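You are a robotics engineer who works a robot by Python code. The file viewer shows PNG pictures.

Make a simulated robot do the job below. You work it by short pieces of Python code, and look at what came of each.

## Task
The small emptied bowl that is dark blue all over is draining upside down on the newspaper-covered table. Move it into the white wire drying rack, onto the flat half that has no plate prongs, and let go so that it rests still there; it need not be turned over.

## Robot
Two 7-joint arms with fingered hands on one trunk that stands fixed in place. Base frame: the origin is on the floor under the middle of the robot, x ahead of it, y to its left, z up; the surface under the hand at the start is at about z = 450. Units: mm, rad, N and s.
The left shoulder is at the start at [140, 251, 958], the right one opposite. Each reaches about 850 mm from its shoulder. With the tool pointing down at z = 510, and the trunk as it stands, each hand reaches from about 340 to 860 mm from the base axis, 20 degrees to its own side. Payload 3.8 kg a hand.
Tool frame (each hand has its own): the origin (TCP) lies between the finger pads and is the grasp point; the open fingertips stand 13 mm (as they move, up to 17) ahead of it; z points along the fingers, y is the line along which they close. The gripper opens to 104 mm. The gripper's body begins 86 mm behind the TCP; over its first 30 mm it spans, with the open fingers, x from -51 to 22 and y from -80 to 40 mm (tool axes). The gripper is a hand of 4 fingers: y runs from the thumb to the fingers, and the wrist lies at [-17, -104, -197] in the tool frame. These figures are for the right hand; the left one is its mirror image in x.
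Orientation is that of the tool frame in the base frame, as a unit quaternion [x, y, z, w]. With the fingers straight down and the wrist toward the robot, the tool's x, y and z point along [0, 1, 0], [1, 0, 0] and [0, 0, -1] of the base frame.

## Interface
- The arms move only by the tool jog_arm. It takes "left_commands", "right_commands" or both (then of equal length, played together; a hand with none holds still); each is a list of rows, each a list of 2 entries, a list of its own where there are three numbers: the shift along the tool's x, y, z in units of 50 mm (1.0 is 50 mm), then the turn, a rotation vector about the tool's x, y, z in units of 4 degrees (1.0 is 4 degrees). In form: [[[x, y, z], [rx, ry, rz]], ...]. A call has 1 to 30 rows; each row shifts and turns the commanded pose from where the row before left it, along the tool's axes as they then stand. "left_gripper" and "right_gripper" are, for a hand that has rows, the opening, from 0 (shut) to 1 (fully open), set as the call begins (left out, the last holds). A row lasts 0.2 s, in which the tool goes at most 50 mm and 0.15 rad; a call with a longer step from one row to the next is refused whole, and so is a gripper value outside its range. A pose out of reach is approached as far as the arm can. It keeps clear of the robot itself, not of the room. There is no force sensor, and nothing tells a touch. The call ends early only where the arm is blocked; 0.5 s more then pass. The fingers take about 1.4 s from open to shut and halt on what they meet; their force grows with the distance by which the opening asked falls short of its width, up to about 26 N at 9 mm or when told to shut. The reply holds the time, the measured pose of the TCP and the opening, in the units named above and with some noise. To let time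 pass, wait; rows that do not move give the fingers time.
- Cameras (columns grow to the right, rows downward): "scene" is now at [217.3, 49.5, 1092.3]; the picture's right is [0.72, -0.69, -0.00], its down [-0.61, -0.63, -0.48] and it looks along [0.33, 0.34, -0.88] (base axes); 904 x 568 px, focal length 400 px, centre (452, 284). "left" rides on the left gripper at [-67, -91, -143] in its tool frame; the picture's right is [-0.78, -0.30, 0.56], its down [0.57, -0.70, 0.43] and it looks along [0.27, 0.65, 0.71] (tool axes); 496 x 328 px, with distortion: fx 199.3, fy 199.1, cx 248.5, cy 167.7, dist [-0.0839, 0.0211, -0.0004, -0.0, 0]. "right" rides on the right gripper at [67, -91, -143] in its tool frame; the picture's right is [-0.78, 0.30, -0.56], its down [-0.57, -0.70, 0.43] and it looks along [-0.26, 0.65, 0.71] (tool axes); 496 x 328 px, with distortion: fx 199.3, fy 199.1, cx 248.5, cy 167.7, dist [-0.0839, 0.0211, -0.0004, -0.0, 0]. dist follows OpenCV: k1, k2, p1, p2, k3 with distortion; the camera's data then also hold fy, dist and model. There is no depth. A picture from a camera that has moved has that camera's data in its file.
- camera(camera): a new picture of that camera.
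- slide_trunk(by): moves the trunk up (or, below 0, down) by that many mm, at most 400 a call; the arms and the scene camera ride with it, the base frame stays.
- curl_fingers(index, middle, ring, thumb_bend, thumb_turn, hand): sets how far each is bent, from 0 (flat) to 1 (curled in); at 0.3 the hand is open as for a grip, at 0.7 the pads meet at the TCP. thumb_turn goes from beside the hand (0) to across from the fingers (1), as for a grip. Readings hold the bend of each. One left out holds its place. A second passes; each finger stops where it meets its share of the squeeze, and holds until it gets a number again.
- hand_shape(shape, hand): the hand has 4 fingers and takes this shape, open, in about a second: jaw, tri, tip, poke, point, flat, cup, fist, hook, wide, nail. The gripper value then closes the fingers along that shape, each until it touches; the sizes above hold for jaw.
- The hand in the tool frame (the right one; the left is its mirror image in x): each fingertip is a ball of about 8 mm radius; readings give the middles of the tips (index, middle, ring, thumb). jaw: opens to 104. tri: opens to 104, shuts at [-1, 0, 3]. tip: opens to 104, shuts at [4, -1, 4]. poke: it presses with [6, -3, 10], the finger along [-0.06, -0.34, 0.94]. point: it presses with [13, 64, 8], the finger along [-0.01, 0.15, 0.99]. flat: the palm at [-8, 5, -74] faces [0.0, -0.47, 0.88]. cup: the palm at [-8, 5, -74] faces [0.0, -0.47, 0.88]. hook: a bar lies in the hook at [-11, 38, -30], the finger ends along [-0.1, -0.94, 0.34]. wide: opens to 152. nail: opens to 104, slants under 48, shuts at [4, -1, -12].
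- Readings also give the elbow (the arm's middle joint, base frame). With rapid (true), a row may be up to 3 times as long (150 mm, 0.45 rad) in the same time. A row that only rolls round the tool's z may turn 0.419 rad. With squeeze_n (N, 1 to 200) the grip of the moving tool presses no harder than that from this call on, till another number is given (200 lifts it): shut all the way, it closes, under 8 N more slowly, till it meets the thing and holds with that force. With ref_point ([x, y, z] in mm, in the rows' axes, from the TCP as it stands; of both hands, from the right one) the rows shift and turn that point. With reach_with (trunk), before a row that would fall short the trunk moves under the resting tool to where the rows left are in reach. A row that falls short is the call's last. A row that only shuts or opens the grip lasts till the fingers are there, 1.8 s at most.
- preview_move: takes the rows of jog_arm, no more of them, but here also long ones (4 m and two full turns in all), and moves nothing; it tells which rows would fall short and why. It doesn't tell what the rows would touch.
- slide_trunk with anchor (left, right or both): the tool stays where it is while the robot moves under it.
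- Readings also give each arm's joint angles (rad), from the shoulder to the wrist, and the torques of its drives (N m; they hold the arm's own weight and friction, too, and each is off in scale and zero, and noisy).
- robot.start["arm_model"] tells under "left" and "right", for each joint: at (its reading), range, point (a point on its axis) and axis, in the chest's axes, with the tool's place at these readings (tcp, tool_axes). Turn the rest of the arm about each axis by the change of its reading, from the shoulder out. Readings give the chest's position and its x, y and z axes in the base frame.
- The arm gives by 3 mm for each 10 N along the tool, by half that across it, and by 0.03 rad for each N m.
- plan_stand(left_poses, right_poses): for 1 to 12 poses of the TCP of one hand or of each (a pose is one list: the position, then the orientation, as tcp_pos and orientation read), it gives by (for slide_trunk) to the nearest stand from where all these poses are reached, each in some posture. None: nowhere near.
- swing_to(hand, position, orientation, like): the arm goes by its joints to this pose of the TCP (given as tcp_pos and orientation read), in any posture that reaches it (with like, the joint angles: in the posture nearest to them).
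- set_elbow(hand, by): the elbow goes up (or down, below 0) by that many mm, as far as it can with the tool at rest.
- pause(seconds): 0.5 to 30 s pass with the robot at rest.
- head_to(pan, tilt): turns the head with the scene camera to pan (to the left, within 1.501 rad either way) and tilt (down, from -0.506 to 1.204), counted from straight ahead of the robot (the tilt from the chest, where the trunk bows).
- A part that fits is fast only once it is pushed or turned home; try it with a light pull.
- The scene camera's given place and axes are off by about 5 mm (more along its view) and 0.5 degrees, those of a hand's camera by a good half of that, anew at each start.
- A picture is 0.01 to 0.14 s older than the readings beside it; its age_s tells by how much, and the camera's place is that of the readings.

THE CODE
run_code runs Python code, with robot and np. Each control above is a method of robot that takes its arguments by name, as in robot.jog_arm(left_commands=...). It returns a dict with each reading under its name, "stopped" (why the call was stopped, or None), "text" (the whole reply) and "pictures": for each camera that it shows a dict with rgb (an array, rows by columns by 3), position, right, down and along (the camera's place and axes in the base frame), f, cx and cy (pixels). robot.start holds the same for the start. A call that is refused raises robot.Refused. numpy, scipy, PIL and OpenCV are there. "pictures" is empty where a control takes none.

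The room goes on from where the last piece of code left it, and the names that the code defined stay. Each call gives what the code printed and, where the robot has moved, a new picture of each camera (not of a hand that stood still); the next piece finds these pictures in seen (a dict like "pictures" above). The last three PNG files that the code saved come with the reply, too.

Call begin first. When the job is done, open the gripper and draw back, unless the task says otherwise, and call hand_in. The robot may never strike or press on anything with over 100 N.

Request:
begin()

```text
The code runs in /workdir/runs/start0.
time_s: 0.0
left_tcp_pos: [404.7, 438.8, 777.4]
left_orientation: [0.707, 0.707, -0.001, -0.001]
left_grip_width: 103.5
left_shape: jaw
left_bend: [0.3, 0.3, 0.3, 0.3, 0.98]
left_fingertips: [[-11.3, 59.2, 3.3], [11.0, 60.0, 3.9], [34.7, 60.3, -0.3], [0.5, -60.0, 0.8]]
left_joint angles: [-0.232, 0.93, 1.028, 2.484, 1.244, -1.592, 0.326]
left_joint torques: [2.26, 7.83, 4.61, 1.01, -0.22, 0.76, -0.07]
left_elbow: [63.6, 525.0, 806.8]
right_tcp_pos: [619.9, 20.2, 778.1]
right_orientation: [0.707, 0.707, -0.001, 0.0]
right_grip_width: 103.6
right_shape: jaw
right_bend: [0.3, 0.3, 0.3, 0.3, 0.98]
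right_fingertips: [[12.5, 59.5, 3.4], [-11.4, 59.5, 3.4], [-35.2, 58.8, -0.7], [-0.7, -60.0, 1.5]]
right_joint angles: [1.885, 0.216, -1.494, 1.719, -2.222, 1.588, -1.67]
right_joint torques: [13.22, -0.54, 6.38, -1.35, -1.33, -0.11, 0.09]
right_elbow: [462.9, -292.6, 954.9]
trunk travel left (down, up): [-114.0, 642.0]
chest position: [126.0, 0.4, 964.7]
chest axes: [[0.945, -0.0006, -0.327], [0.0002, 1.0, -0.0014], [0.327, 0.0012, 0.945]]
head pan, tilt: [0.803, 1.072]
at 0 s; pictures: scene, right, left
```

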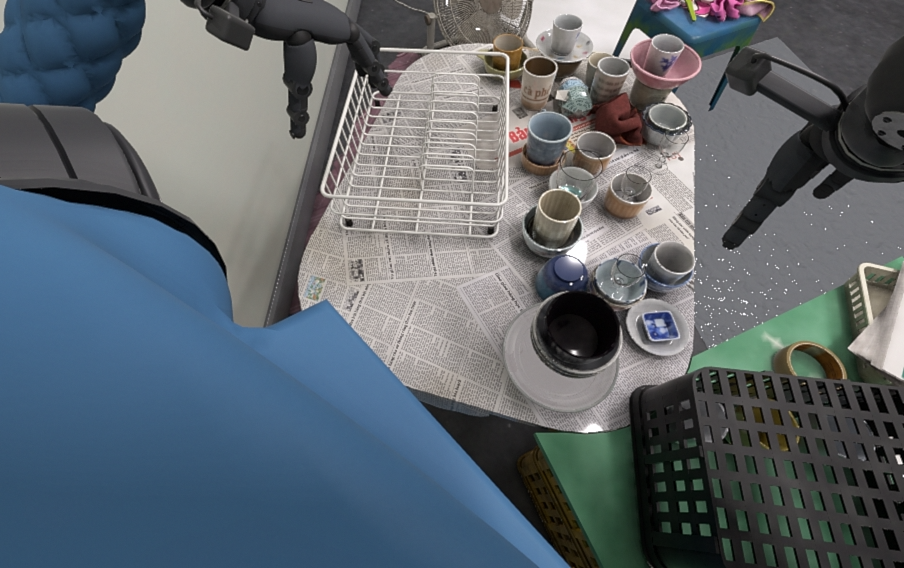

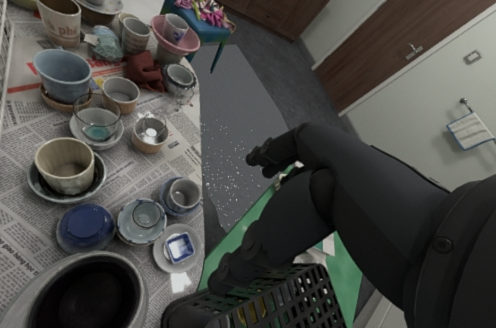

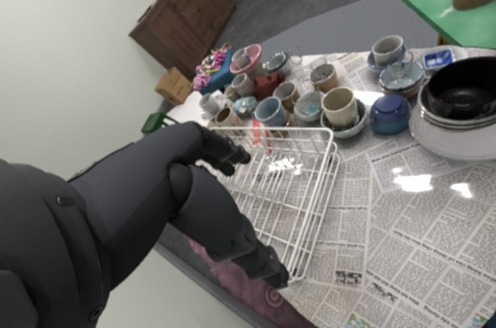

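```python
from PIL import Image
import cv2
st=robot.start
print(st.keys())
for k,p in st['pictures'].items():
    print(k,{a:b for a,b in p.items() if a!='rgb'})
print(st['arm_model'])
def crop(p,box,s,name):
    im=Image.fromarray(p['rgb']).crop(box); im=im.resize((im.width*s,im.height*s),Image.LANCZOS); im.save(name)
P=st['pictures']
crop(P['scene'],(480,170,720,430),4,'a.png')
crop(P['scene'],(290,20,550,270),4,'b.png')
crop(P['right'],(0,120,230,328),4,'c.png')
```

```text
dict_keys(['stopped', 'text', 'time_s', 'left_tcp_pos', 'left_orientation', 'left_grip_width', 'left_shape', 'left_bend', 'left_fingertips', 'left_joint angles', 'left_joint torques', 'left_elbow', 'right_tcp_pos', 'right_orientation', 'right_grip_width', 'right_shape', 'right_bend', 'right_fingertips', 'right_joint angles', 'right_joint torques', 'right_elbow', 'trunk travel left (down, up)', 'chest position', 'chest axes', 'head pan, tilt', 'pictures', 'arm_model'])
scene {'position': array([ 217.3,   49.5, 1092.3]), 'right': array([ 0.7193, -0.6947, -0.0022]), 'down': array([-0.6119, -0.6321, -0.4754]), 'along': array([ 0.3288,  0.3433, -0.8798]), 'f': 400.5, 'cx': 452.0, 'cy': 284.0, 'age_s': 0.024}
right {'position': array([529.1,  86.6, 919. ]), 'right': array([ 0.2964, -0.7747,  0.5585]), 'down': array([-0.7018, -0.5733, -0.4228]), 'along': array([ 0.6477, -0.2667, -0.7137]), 'f': 199.3, 'cx': 248.5, 'cy': 167.7, 'fy': 199.1, 'dist': array([-0.0839,  0.0211, -0.0004, -0.    ,  0.    ]), 'model': 'radial', 'age_s': 0.047}
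left {'position': array([313.5, 373.9, 921.1]), 'right': array([-0.2951, -0.7769, -0.5561]), 'down': array([-0.7034,  0.5705, -0.4239]), 'along': array([ 0.6466,  0.2662, -0.7149]), 'f': 199.3, 'cx': 248.5, 'cy': 167.7, 'fy': 199.1, 'dist': array([-0.0839,  0.0211, -0.0004, -0.    ,  0.    ]), 'model': 'radial', 'age_s': 0.02}
{'left': {'at': [-0.23178, 0.93061, 1.02817, 2.48308, 1.24407, -1.59087, 0.32707], 'range': [[-1.15192, 2.96706], [-0.40143, 2.56563], [-2.56563, 2.56563], [0.03491, 2.51327], [-2.86234, 2.86234], [-2.00713, 2.00713], [-3.00197, 3.00197]], 'point': [[15.5, 180.3, 0.2], [15.4, 249.3, 0.3], [2.4, 327.0, -55.9], [-8.7, 523.3, -170.6], [52.8, 519.1, -92.2], [155.9, 453.9, 69.3], [201.6, 454.0, 38.8]], 'axis': [[0.0004, -1.0, -0.0013], [0.9743, 0.0007, -0.2255], [0.135, -0.8027, 0.5809], [0.741, -0.3074, -0.597], [-0.5093, 0.3221, -0.798], [-0.1767, -0.9467, -0.2694], [-0.8319, -0.0027, 0.555]], 'slides': [False, False, False, False, False, False, False], 'tcp': [319.4, 437.7, -81.8], 'tool_axes': [[-0.0017, 1.0, 0.0023], [0.9439, 0.0009, 0.3303], [0.3303, 0.0027, -0.9439]]}, 'right': {'at': [1.88461, 0.21694, -1.4947, 1.71863, -2.22198, 1.58773, -1.6708], 'range': [[-1.15192, 2.96706], [-0.40143, 2.56563], [-2.56563, 2.56563], [0.03491, 2.51327], [-2.86234, 2.86234], [-2.00713, 2.00713], [-3.00197, 3.00197]], 'point': [[15.6, -182.9, -0.3], [15.6, -252.0, -0.4], [105.4, -272.8, 29.2], [320.0, -292.5, 102.2], [351.9, -199.8, 120.7], [360.2, 1.5, 139.7], [405.9, 1.5, 109.2]], 'axis': [[0.0004, -1.0, -0.0013], [0.3128, 0.0014, -0.9498], [0.9277, -0.2151, 0.3052], [-0.3274, -0.0756, 0.9419], [0.041, 0.9947, 0.094], [-0.5523, 0.101, -0.8275], [0.8318, 0.0012, -0.5551]], 'slides': [False, False, False, False, False, False, False], 'tcp': [523.6, 18.6, -11.3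], 'tool_axes': [[-0.0003, 1.0, 0.0016], [0.9439, -0.0002, 0.3303], [0.3303, 0.0016, -0.9439]]}}
at 0 s; pictures: a.png, b.png, c.png
```

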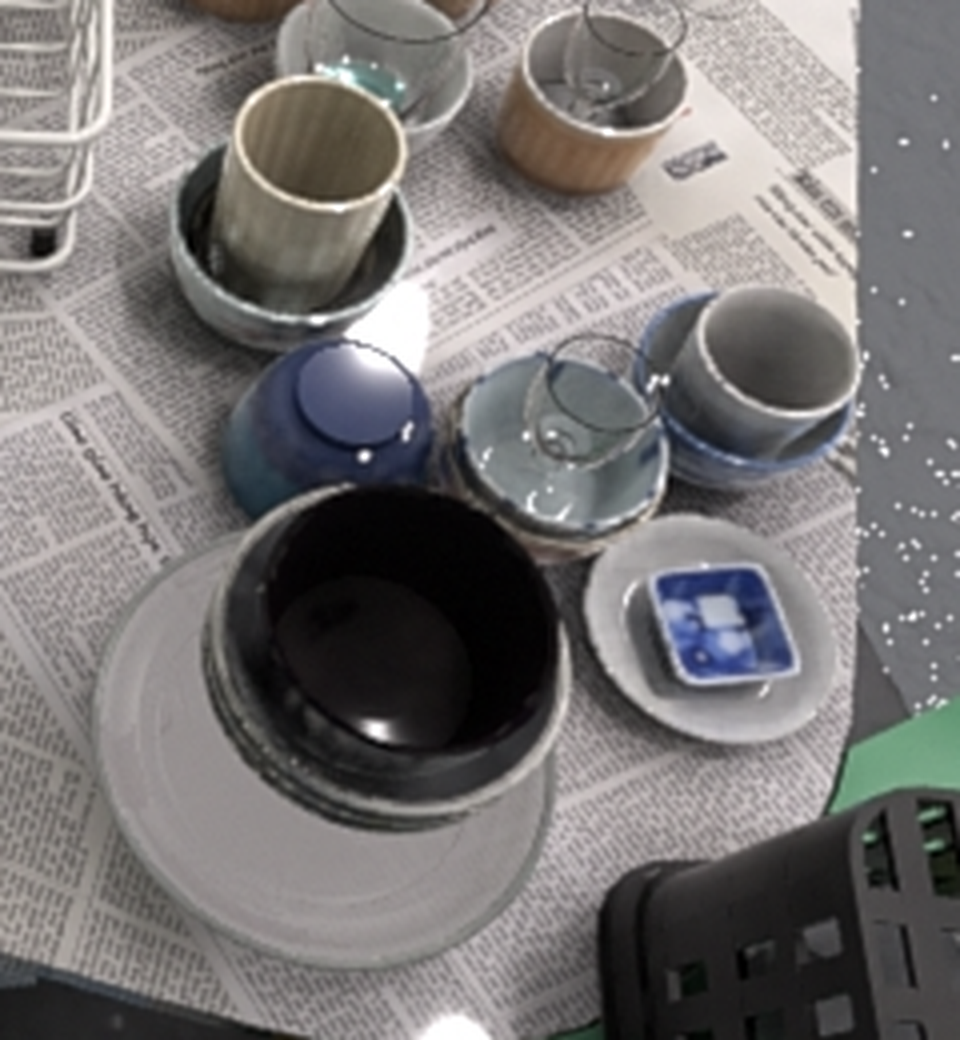

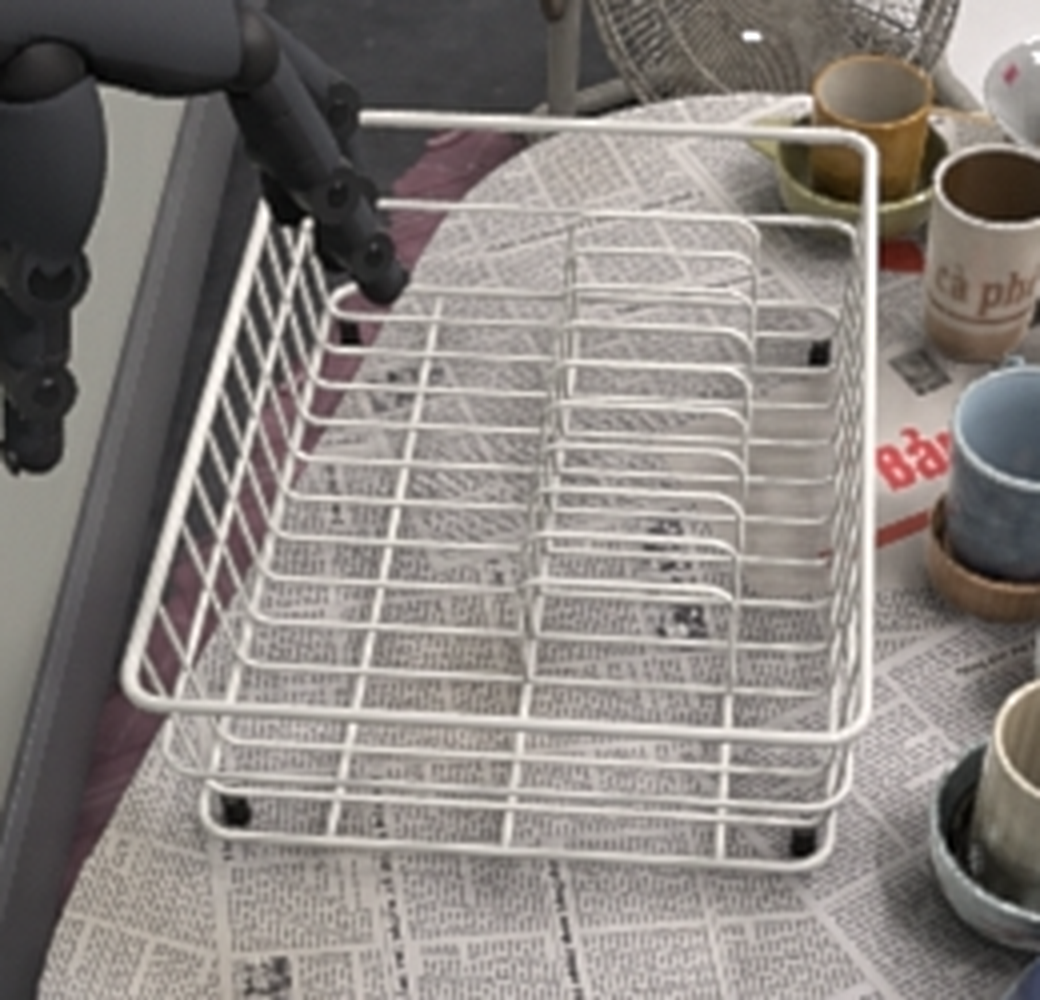

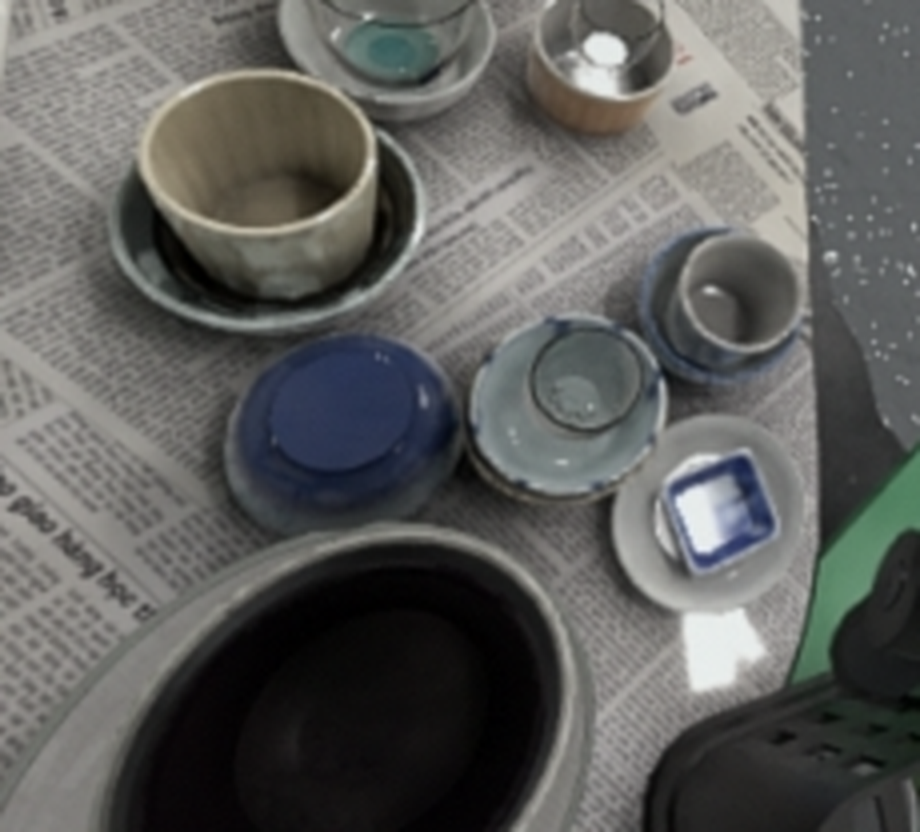

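```python
from scipy.spatial.transform import Rotation as Rot
def Kd(p):
    K=np.array([[p['f'],0,p['cx']],[0,p.get('fy',p['f']),p['cy']],[0,0,1.]])
    return K,np.array(p.get('dist',np.zeros(5)),float)
def Rc(p): return np.array([p['right'],p['down'],p['along']],float)
def ray(p,u,v):
    K,d=Kd(p)
    x=cv2.undistortPointsIter(np.array([[[u,v]]],float),K,d,None,None,(3,100,1e-9))[0,0]
    r=Rc(p).T@np.array([x[0],x[1],1.]); return np.array(p['position'],float),r/np.linalg.norm(r)
def onz(p,u,v,z):
    o,r=ray(p,u,v); return o+r*(z-o[2])/r[2]
def proj(p,X):
    X=np.atleast_2d(np.array(X,float)); K,d=Kd(p)
    c=(X-np.array(p['position']))@Rc(p).T
    return cv2.projectPoints(c,np.zeros(3),np.zeros(3),K,d)[0][:,0]
def tri(obs):
    A=np.zeros((3,3));b=np.zeros(3)
    for p,u,v in obs:
        o,r=ray(p,u,v);M=np.eye(3)-np.outer(r,r);A+=M;b+=M@o
    X=np.linalg.solve(A,b)
    return X.round(1),[ (proj(p,X)[0]-[u,v]).round(1) for p,u,v in obs]
print(tri([(P['scene'],568.75,268.75),(P['right'],85.75,223)]))
print(tri([(P['scene'],568.75,268.75),(P['right'],85.75,223),(P['left'],392,101)]))
crop(P['left'],(300,20,496,180),5,'a.png')
crop(P['left'],(170,110,370,310),5,'b.png')
```

```text
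(array([583.5, 156.3, 530.1]), [array([0.3, 0.3]), array([-0.4, -0.2])])
(array([587.4, 159.1, 519.1]), [array([-1.2,  1.2]), array([ 0.3, -1.8]), array([ 0.7, -0.7])])
at 0 s; pictures: a.png, b.png
```

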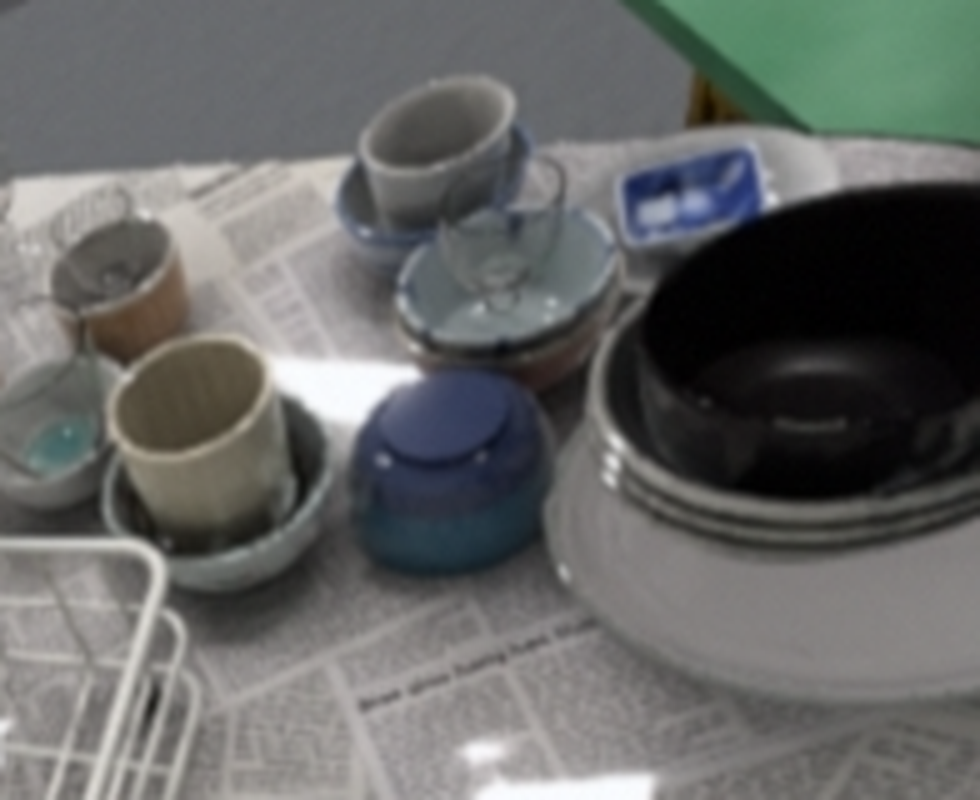

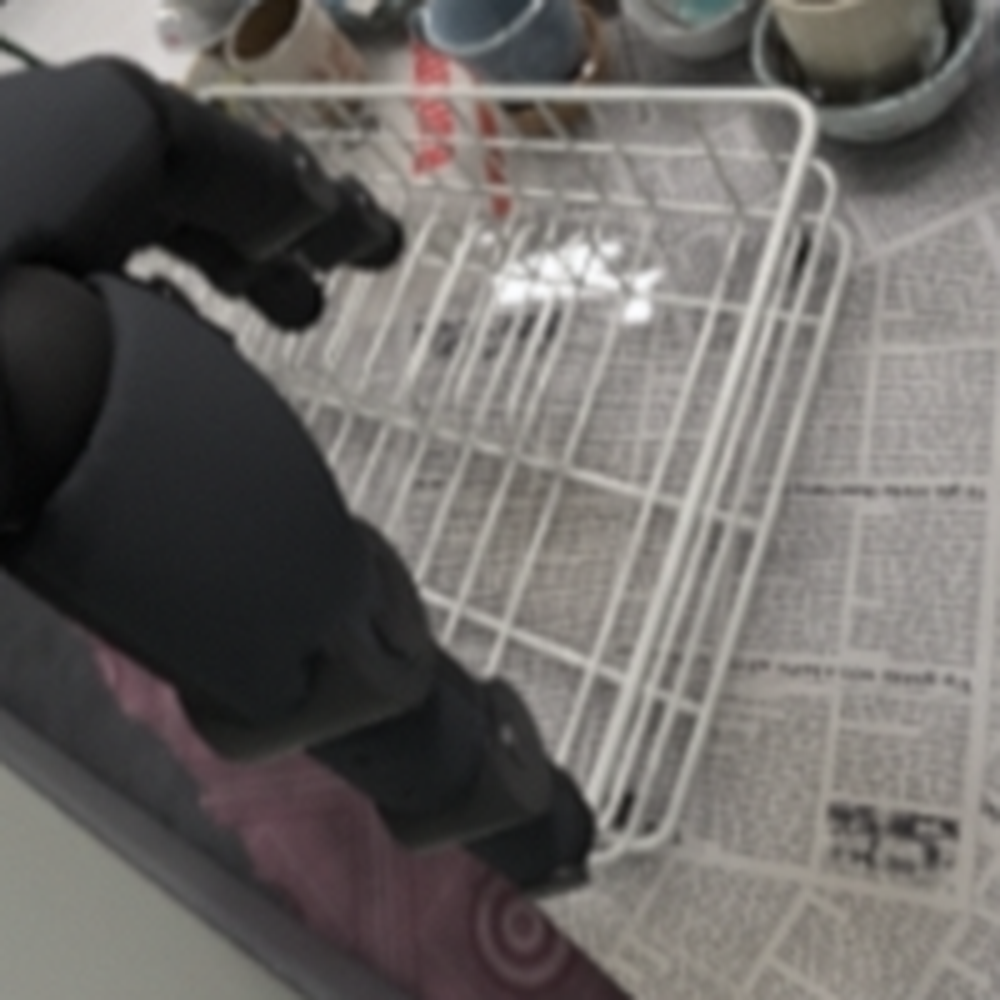

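```python
from scipy.optimize import least_squares
S,Rr,L=P['scene'],P['right'],P['left']
print('foot NR',tri([(S,490.75,230.5),(L,330,161)]))
print('foot NL',tri([(S,348.75,222.5),(L,294.8,272)]))
print('news',tri([(S,358,270),(L,348.6,278)]))
print('top NR corner',tri([(S,290+862/4,20+730/4),(L,170+803/5,110+103/5)]))
def cs(pts): return [(S,480+u/4,170+v/4) for u,v in pts]
def cr(pts): return [(Rr,u/4,120+v/4) for u,v in pts]
def cl(pts): return [(L,300+u/5,20+v/5) for u,v in pts]
def fitc(obs,x0,zfix=None):
    def f(x):
        z=x[2] if zfix is None else zfix
        return [np.linalg.norm(onz(p,u-.5,v-.5,z)[:2]-x[:2])-x[3] for p,u,v in obs]+[1e-3*(x[2]-x0[2])]
    r=least_squares(f,x0); return r.x.round(1),np.abs(r.fun).max().round(1)
C={}
C['foot']=fitc(cs([(296,385),(355,343),(414,400),(360,446)])+cr([(270,425),(345,356),(416,398),(335,471)])+cl([(383,430),(450,374),(509,405),(435,463)]),[585,158,520,25])
C['beige']=fitc(cs([(236,135),(315,78),(404,150),(325,207)])+cr([(142,160),(265,72),(376,150),(255,233)])+cl([(110,415),(205,338),(275,380),(170,460)]),[620,250,550,35])
C['beigebowl']=fitc(cs([(172,215),(290,325),(410,240),(200,285)])+cr([(112,230),(260,328),(422,210)])+cl([(105,510),(190,570),(328,450),(290,530)]),[620,250,500,50])
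C['black']=fitc(cs([(265,600),(400,487),(558,640),(420,755)])+cr([(135,800),(400,568),(555,740),(230,650)])+cl([(643,330),(760,213),(920,184),(830,415)]),[520,80,560,70])
C['blackplates']=fitc(cs([(212,620),(400,810),(568,660),(260,740)])+cr([(90,800),(370,528),(575,720),(230,590)])+cl([(592,390),(700,490),(850,512),(620,325)]),[520,80,530,90])
C['plate']=fitc(cs([(95,720),(340,968),(555,790),(200,550),(170,890)])+cl([(547,510),(680,645),(900,700),(580,440)]),[500,80,480,100])
C['saucer']=fitc(cs([(460,430),(540,357),(667,470),(575,535)])+cr([(470,410),(570,316),(667,400),(565,495)])+cl([(400,300),(520,208),(620,255),(490,350)]),[650,100,500,45])
C['glass']=fitc(cs([(546,375),(595,336),(658,395),(605,432)])+cr([(531,378),(588,326),(645,378),(588,431)]),[650,100,540,25])
for k,v in C.items(): print(k,v)
```

```text
foot NR (array([596.3, 335.2, 444.3]), [array([-0.6,  0.7]), array([-0.4, -0.5])])
foot NL (array([402.8, 542.5, 451.5]), [array([-1.5,  0.7]), array([-0.3, -1.5])])
news (array([348.6, 443.7, 450.5]), [array([-1.9,  0.8]), array([-0.6, -2.1])])
top NR corner (array([586.1, 304.8, 563.5]), [array([-0.6,  0.9]), array([-0.5, -0.6])])
foot (array([591.4, 162.5, 512.5,  24.7]), np.float64(6.9))
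beige (array([650.5, 242. , 557.3,  35.7]), np.float64(5.1))
beigebowl (array([652.6, 243.7, 499.9,  55.4]), np.float64(7.2))
black (array([505.2,  80.2, 558.1,  51.7]), np.float64(5.8))
blackplates (array([505.9,  82.1, 532.2,  65.8]), np.float64(4.0))
plate (array([487. ,  79.7, 472.6,  91.9]), np.float64(4.0))
saucer (array([642.5,  88.9, 502.5,  43.1]), np.float64(5.2))
glass (array([633.2,  88.1, 565. ,  21.6]), np.float64(1.4))
at 0 s; pictures: none, as the robot has not moved
```

```python
last=dict(st)
def upd(r):
    global last
    for k,v in r.items():
        if k!='pictures': last[k]=v
    if r.get('stopped'): print('STOPPED',r['stopped'])
    return r
def pose(h): return np.array(last[h+'_tcp_pos'],float),Rot.from_quat(last[h+'_orientation'])
def down(yaw,tx=0,ty=0):
    a=np.radians(yaw); y=np.array([np.cos(a),np.sin(a),0]); z=np.array([0,0,-1.]); x=np.cross(y,z)
    return Rot.from_matrix(np.array([x,y,z]).T)*Rot.from_euler('xy',[tx,ty],degrees=True)
def rows_to(p0,R0,p1,R1,step=30,astep=6):
    p1=np.array(p1,float); rv=(R0.inv()*R1).as_rotvec()
    n=int(max(1,np.ceil(np.linalg.norm(p1-p0)/step),np.ceil(np.degrees(np.linalg.norm(rv))/astep)))
    rows=[];R=R0
    for i in range(n):
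        rows.append([(R.inv().apply((p1-p0)/n)/50).tolist(),(np.degrees(rv/n)/4).tolist()])
        R=R*Rot.from_rotvec(rv/n)
    return rows
def go(h,p,R=None,step=30,astep=6,grip=None,**kw):
    p0,R0=pose(h); R=R0 if R is None else R
    rows=rows_to(p0,R0,p,R,step,astep)
    for i in range(0,len(rows),30):
        a={h+'_commands':rows[i:i+30]}
        if grip is not None: a[h+'_gripper']=grip
        r=upd(robot.jog_arm(**a,**kw))
        if r['stopped']: break
    q,Q=pose(h); print(h,'at',q,'err',(q-np.array(p)).round(1),'ang',np.degrees((R.inv()*Q).magnitude()).round(2),'w',last[h+'_grip_width'])
    return r
def prev(h,p,R):
    p0,R0=pose(h); r=robot.preview_move(**{h+'_commands':rows_to(p0,R0,p,R,45,8)}); print(r['text'])
def snap(c):
    return robot.camera(camera=c)['pictures'][c]
ims=[]
for sh in ['tri','tip','wide','jaw']:
    r=upd(robot.hand_shape(shape=sh,hand='left'))
    print(sh,r['left_bend'],r['left_fingertips'],r['left_grip_width'])
    a=snap('scene');b=snap('left')
    ims.append(np.hstack([cv2.resize(a['rgb'][0:164,180:428],(496,328)),b['rgb']]))
Image.fromarray(np.vstack(ims)).save('a.png')
```

```text
tri [0.3, 0.3, 0.92, 0.3, 0.98] [[-11.3, 59.2, 3.3], [11.0, 60.0, 3.9], [30.2, -8.4, -49.2], [0.5, -60.0, 0.8]] 103.8
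tip [0.32, 0.9, 0.95, 0.3, 0.98] [[-12.4, 58.4, 3.0], [11.5, -3.3, -40.4], [29.8, -6.8, -53.9], [0.5, -60.0, 0.8]] 98.3
wide [0.14, 0.18, 0.16, 0.0, 0.96] [[-14.7, 81.7, -14.4], [10.8, 80.3, -11.2], [37.0, 79.4, -13.5], [-0.4, -82.9, -13.6]] 150.2
jaw [0.3, 0.29, 0.26, 0.31, 0.98] [[-11.7, 60.5, 1.8], [10.6, 61.1, 3.2], [35.4, 65.6, -2.0], [-0.6, -60.7, 1.2]] 100.2
at 4 s; pictures: scene, left, a.png
```

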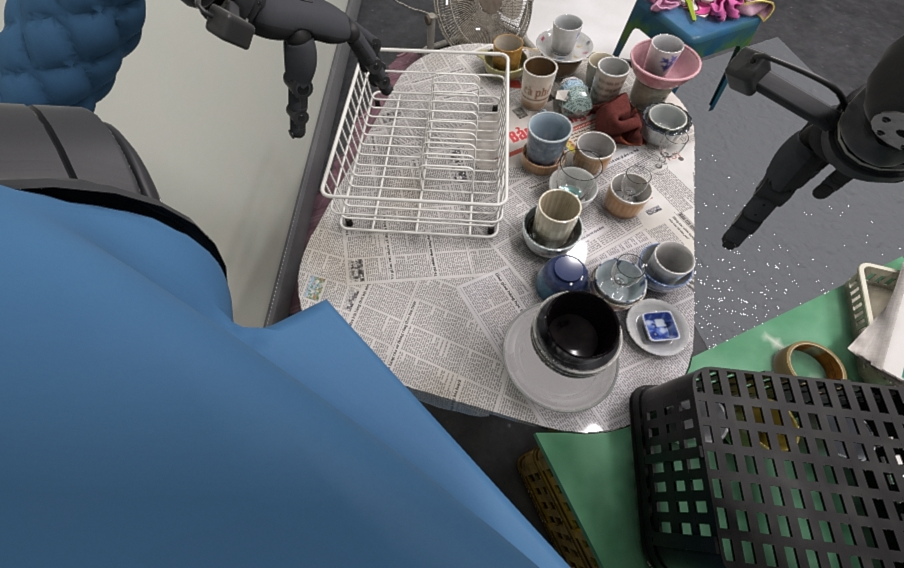

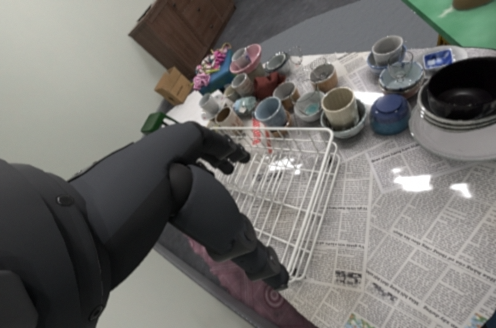

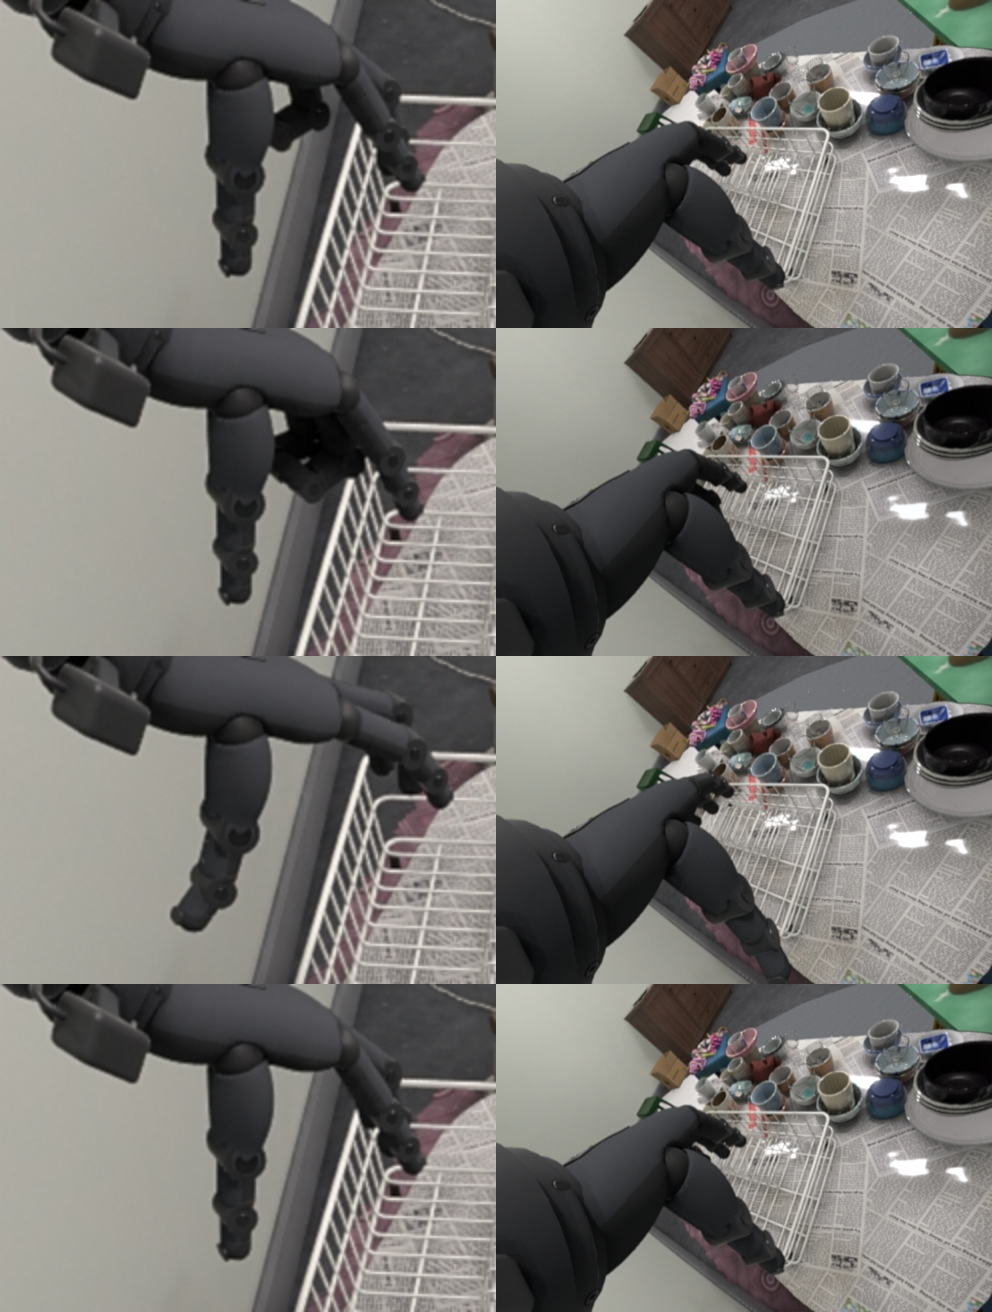

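```python
print('basket',tri([(S,703,369),(Rr,322,265)]))
print('green corner',tri([(S,693,360),(Rr,203,265)]))
prev('right',[640,-100,850],down(0))
prev('left',[560,300,700],down(0))
crop(S,(600,240,904,568),3,'a.png'); crop(Rr,(150,160,400,328),4,'b.png')
```

```text
basket (array([529.9, -43.2, 760.9]), [array([ 69.3, -57.5]), array([-57.7,  80.7])])
green corner (array([624.9, -71.6, 477.1]), [array([-1.7, -0.4]), array([1.1, 0.1])])
every row is in reach
right fingertips at the last pose, as now bent (base frame): [[698.0, -89.0, 849.0], [699.0, -112.0, 848.0], [698.0, -136.0, 852.0], [579.0, -101.0, 850.0]]
every row is in reach
left fingertips at the last pose, as now bent (base frame): [[618.0, 288.0, 700.0], [619.0, 311.0, 699.0], [623.0, 335.0, 704.0], [497.0, 300.0, 701.0]]
at 4 s; pictures: scene, a.png, b.png
```

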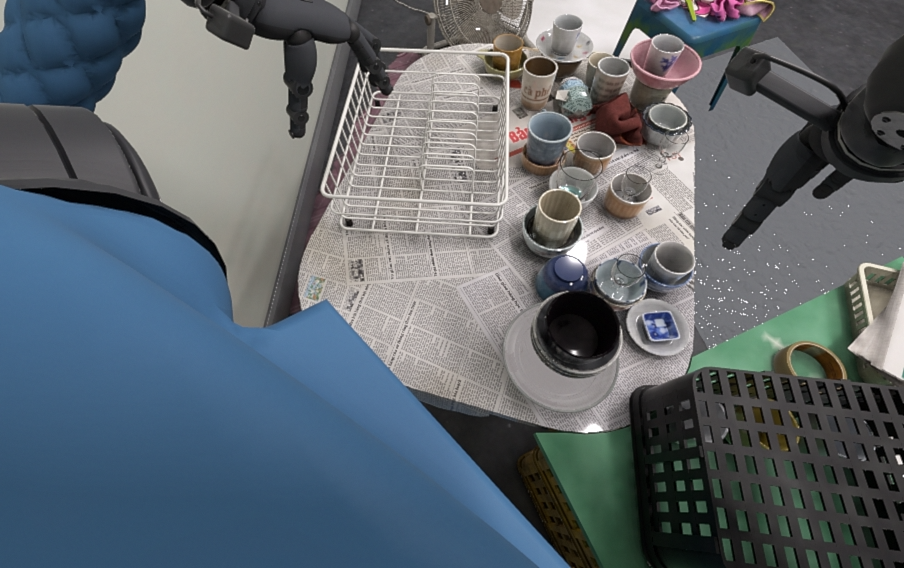

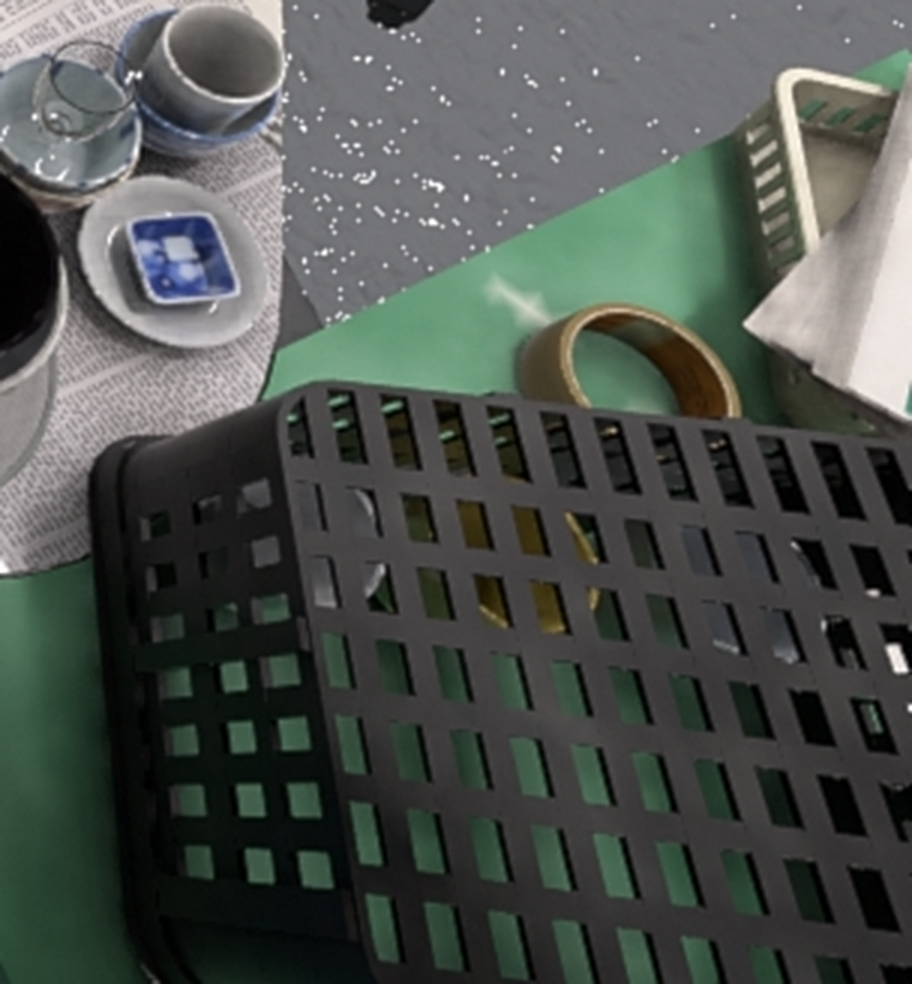

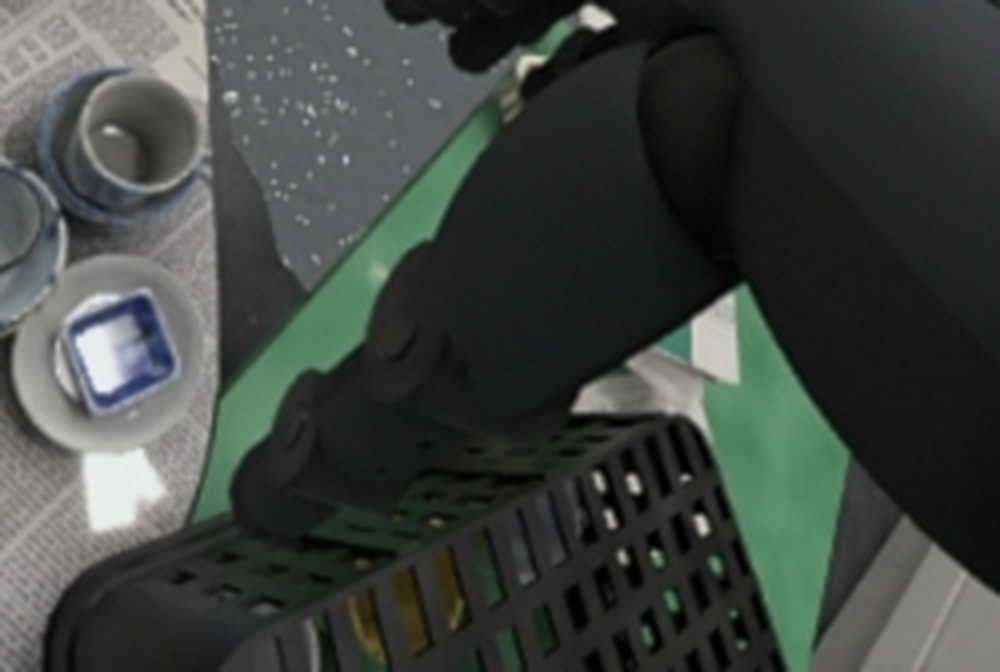

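```python
V=[S,Rr,L]
print('basket',tri([(S,697,371),(Rr,212,319)]))
prev('right',[640,140,700],down(0,-15,10))
go('right',[640,130,780],down(0))
V.append(snap('right'))
go('right',[640,140,700],down(0))
V.append(snap('right'))
crop(V[-1],(0,0,496,328),2,'a.png')
print(last['right_elbow'],last['chest position'])
```

```text
basket (array([535.4, -63.8, 605.1]), [array([5., 1.]), array([-3.8,  0.2])])
every row is in reach
right fingertips at the last pose, as now bent (base frame): [[697.0, 149.0, 716.0], [698.0, 127.0, 712.0], [696.0, 102.0, 711.0], [582.0, 142.0, 686.0]]
right at [639.8 130.2 782.8] err [-0.2  0.2  2.8] ang 0.11 w 103.6
right at [640.1 139.2 701.3] err [ 0.1 -0.8  1.3] ang 0.11 w 103.6
[452.0, -169.1, 918.0] [126.5, 2.8, 961.9]
at 7 s; pictures: scene, right, left, a.png
```

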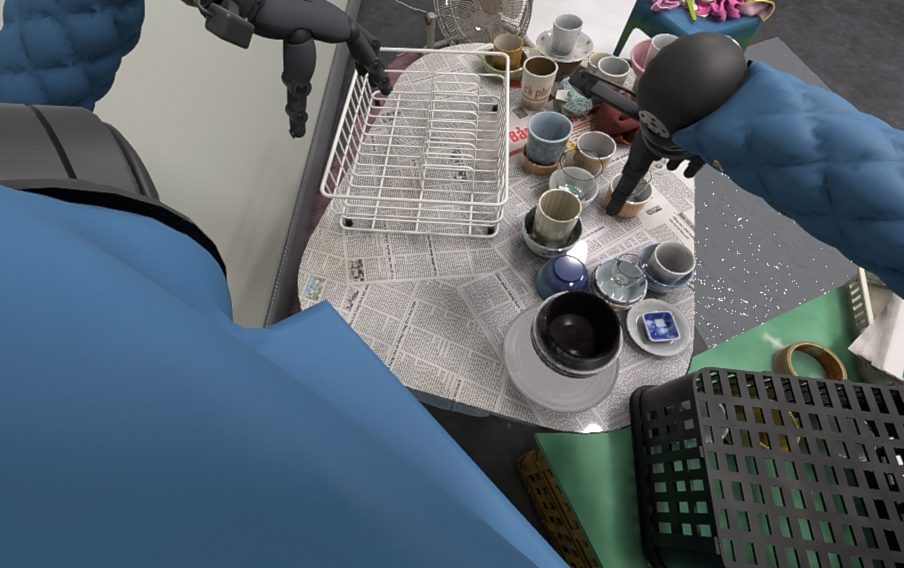

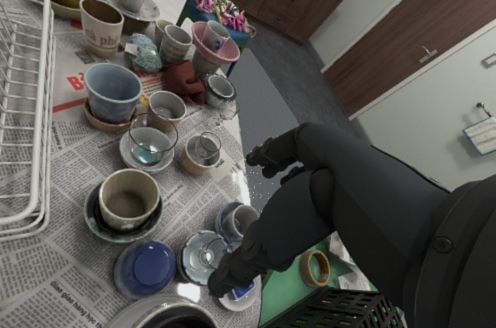

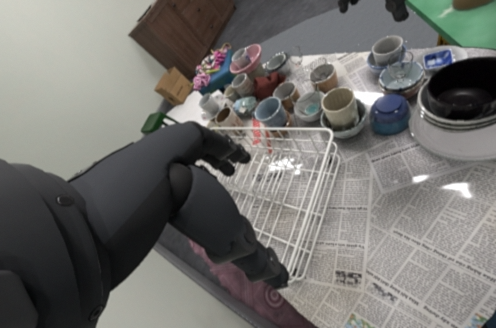

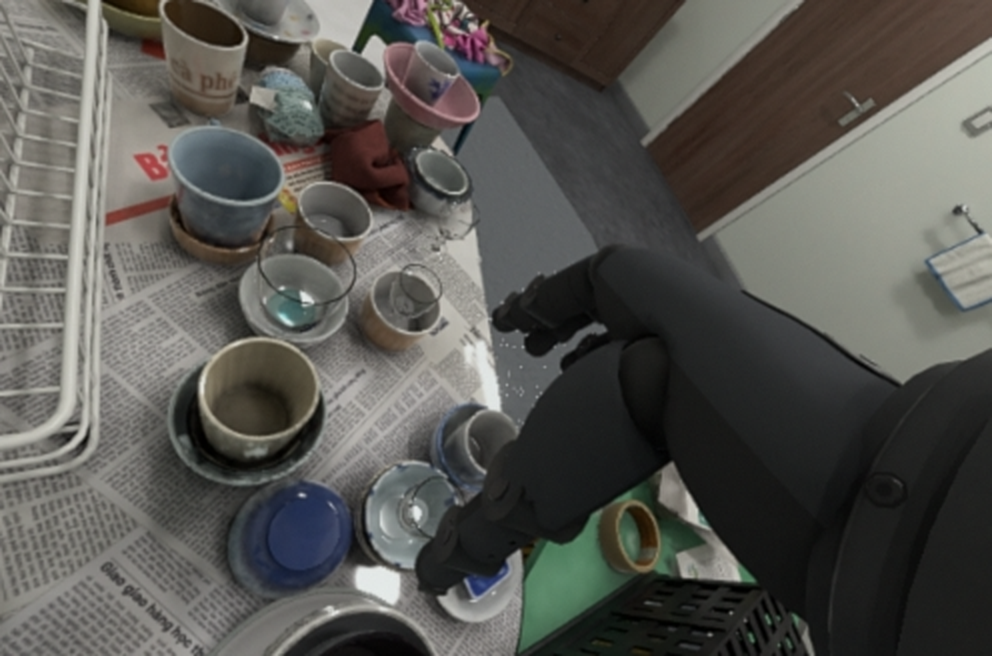

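```python
def cam_to(h,c,R):
    off=np.array([67 if h=='right' else -67,-91,-143.]); return np.array(c)-R.apply(off)
R=down(0,15,0); p=cam_to('right',[591,162,810],R); print(p); prev('right',p,R)
go('right',p,R); robot.pause(seconds=0.5)
V.append(snap('right'))
def ortho(p,z,x0=430,x1=750,y0=0,y1=320,s=3):
    # top view: image up = +x, image left = +y
    xs=np.arange(x1,x0,-1/s); ys=np.arange(y1,y0,-1/s)
    X,Y=np.meshgrid(xs,ys,indexing='ij'); Q=np.stack([X,Y,np.full_like(X,z)],-1).reshape(-1,3)
    c=(Q-p['position'])@Rc(p).T; K,d=Kd(p); a=c[:,0]/c[:,2]; b=c[:,1]/c[:,2]; r2=a*a+b*b; k=1+d[0]*r2+d[1]*r2*r2
    u=(K[0,0]*a*k+K[0,2]).reshape(X.shape).astype('f4'); v=(K[1,1]*b*k+K[1,2]).reshape(X.shape).astype('f4')
    im=cv2.remap(p['rgb'],u-.5,v-.5,cv2.INTER_CUBIC)
    for x in range(int(np.ceil(x0/50)*50),x1,50):
        for y in range(int(np.ceil(y0/50)*50),y1,50):
            q=(int((y1-y)*s),int((x1-x)*s)); cv2.drawMarker(im,q,(255,0,0),0,8,1); cv2.putText(im,f'{x},{y}',(q[0]+3,q[1]-3),0,.33,(255,255,0),1)
    return im
Image.fromarray(ortho(V[-1],490)).save('a.png')
crop(V[-1],(0,80,300,328),4,'b.png')
```

```text
[641.88812674  95.         648.32007374]
every row is in reach
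right fingertips at the last pose, as now bent (base frame): [[698.0, 107.0, 628.0], [698.0, 84.0, 627.0], [699.0, 60.0, 630.0], [583.0, 95.0, 660.0]]
right at [641.4  97.2 646.3] err [-0.5  2.2 -2. ] ang 0.09 w 103.6
at 11 s; pictures: scene, right, a.png, b.png
```

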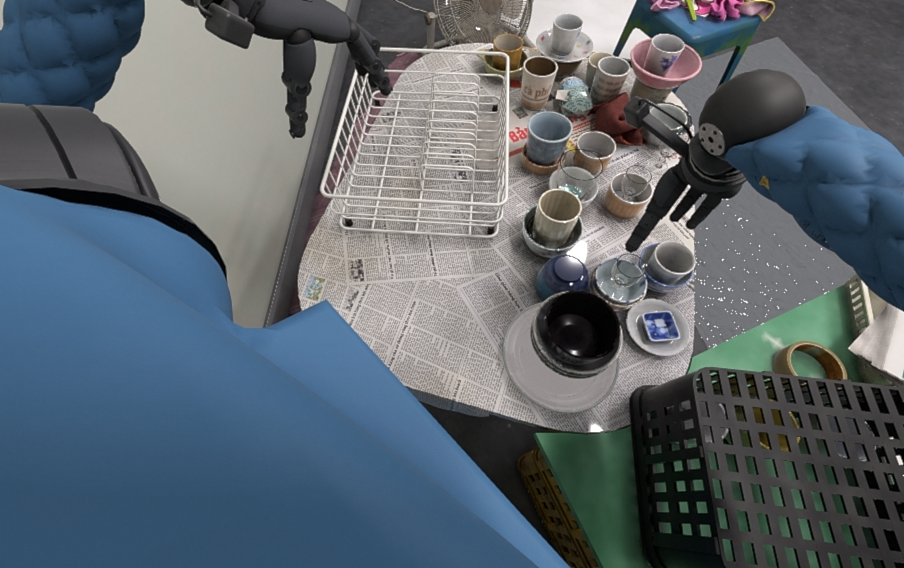

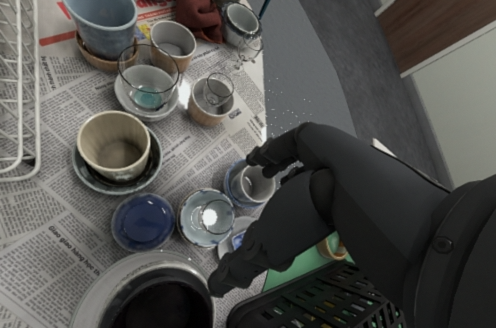

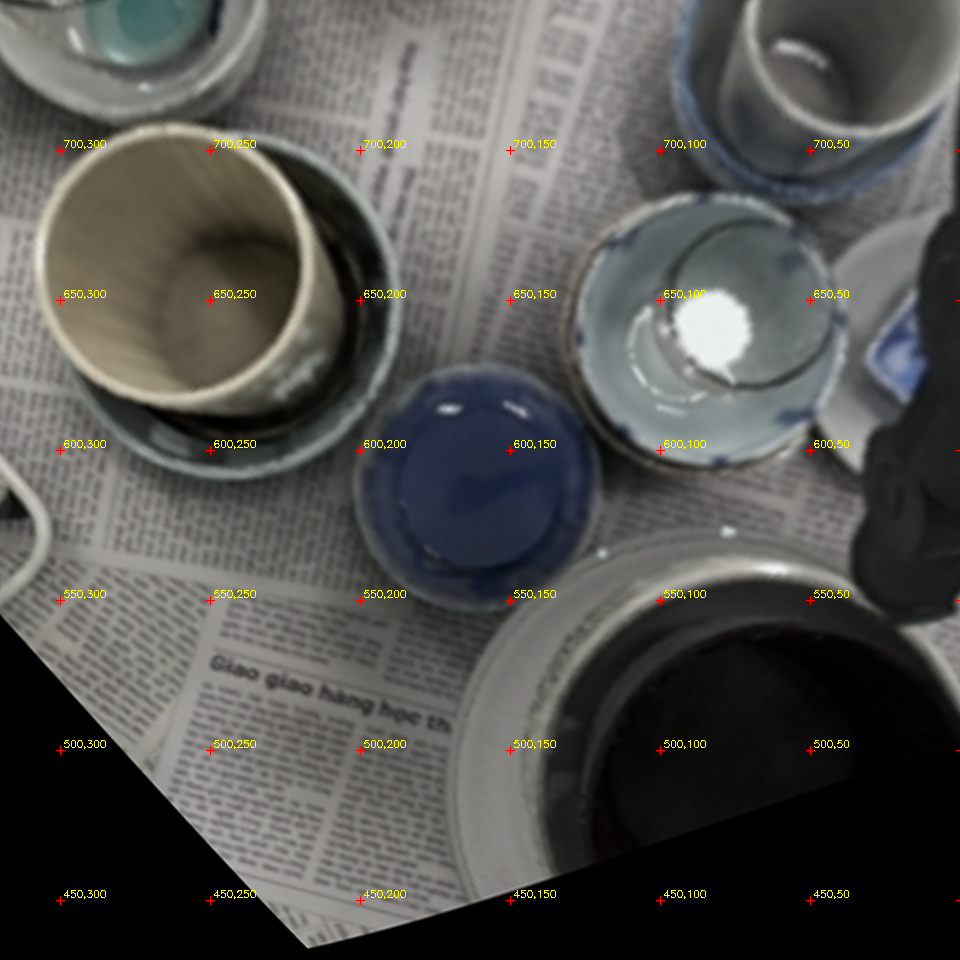

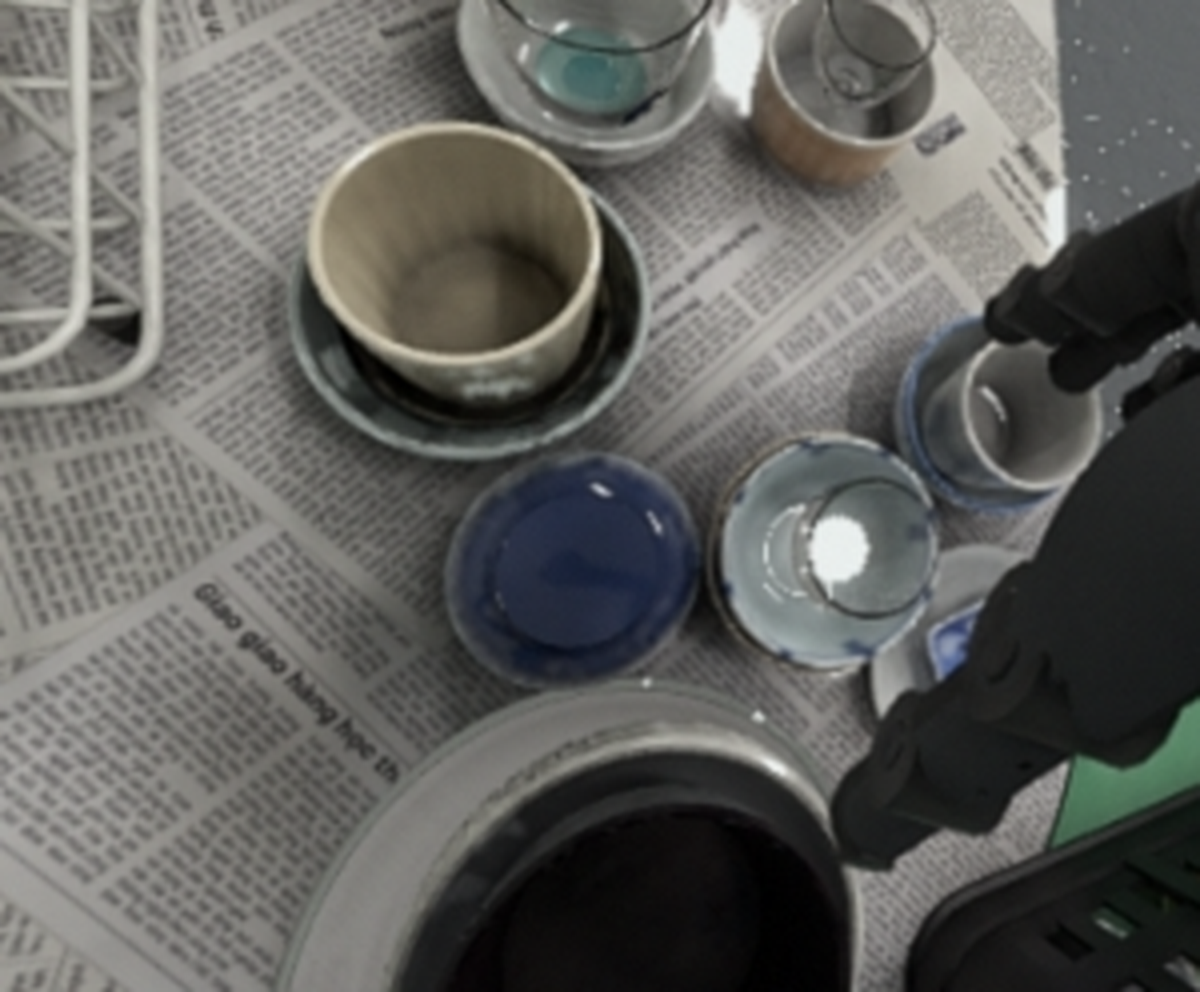

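```python
go('right',[641,60,740],down(0))
prev('right',[690,-110,720],down(70))
go('right',[690,-110,720],down(70))
print(last['right_elbow'],last['right_joint angles'])
prev('left',[440,300,700],down(-30))
prev('left',[440,300,540],down(-30))
```

```text
right at [642.8  57.4 740.3] err [ 1.8 -2.6  0.3] ang 0.3 w 103.6
right hand would fall short: row 7, 8, 9 (row 7: joint 7 at its end (1 is at the shoulder); short by 8.0 mm and 0.052 rad; another posture of the arm reaches the last pose; with reach_with the robot looks for a place from which the rows are in reach)
right fingertips at the last pose, as now bent (base frame): [[697.0, -50.0, 717.0], [719.0, -56.0, 716.0], [742.0, -65.0, 720.0], [668.0, -166.0, 719.0]]
right at [675.3 -64.9 725.6] err [-14.7  45.1   5.6] ang 18.65 w 103.6
[435.6, -391.0, 958.7] [1.925, 0.534, -1.705, 1.532, -1.634, 0.805, -3.005]
left hand would fall short: row 2 (row 2: joint 4 at its end (1 is at the shoulder); short by 11.0 mm and 0.035 rad; another posture of the arm reaches the last pose; with reach_with the robot looks for a place from which the rows are in reach)
left fingertips at the last pose, as now bent (base frame): [[484.0, 261.0, 699.0], [496.0, 280.0, 698.0], [508.0, 301.0, 702.0], [386.0, 331.0, 701.0]]
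every row is in reach
left fingertips at the last pose, as now bent (base frame): [[484.0, 261.0, 539.0], [496.0, 280.0, 538.0], [508.0, 301.0, 542.0], [387.0, 331.0, 541.0]]
at 17 s; pictures: scene, right
```

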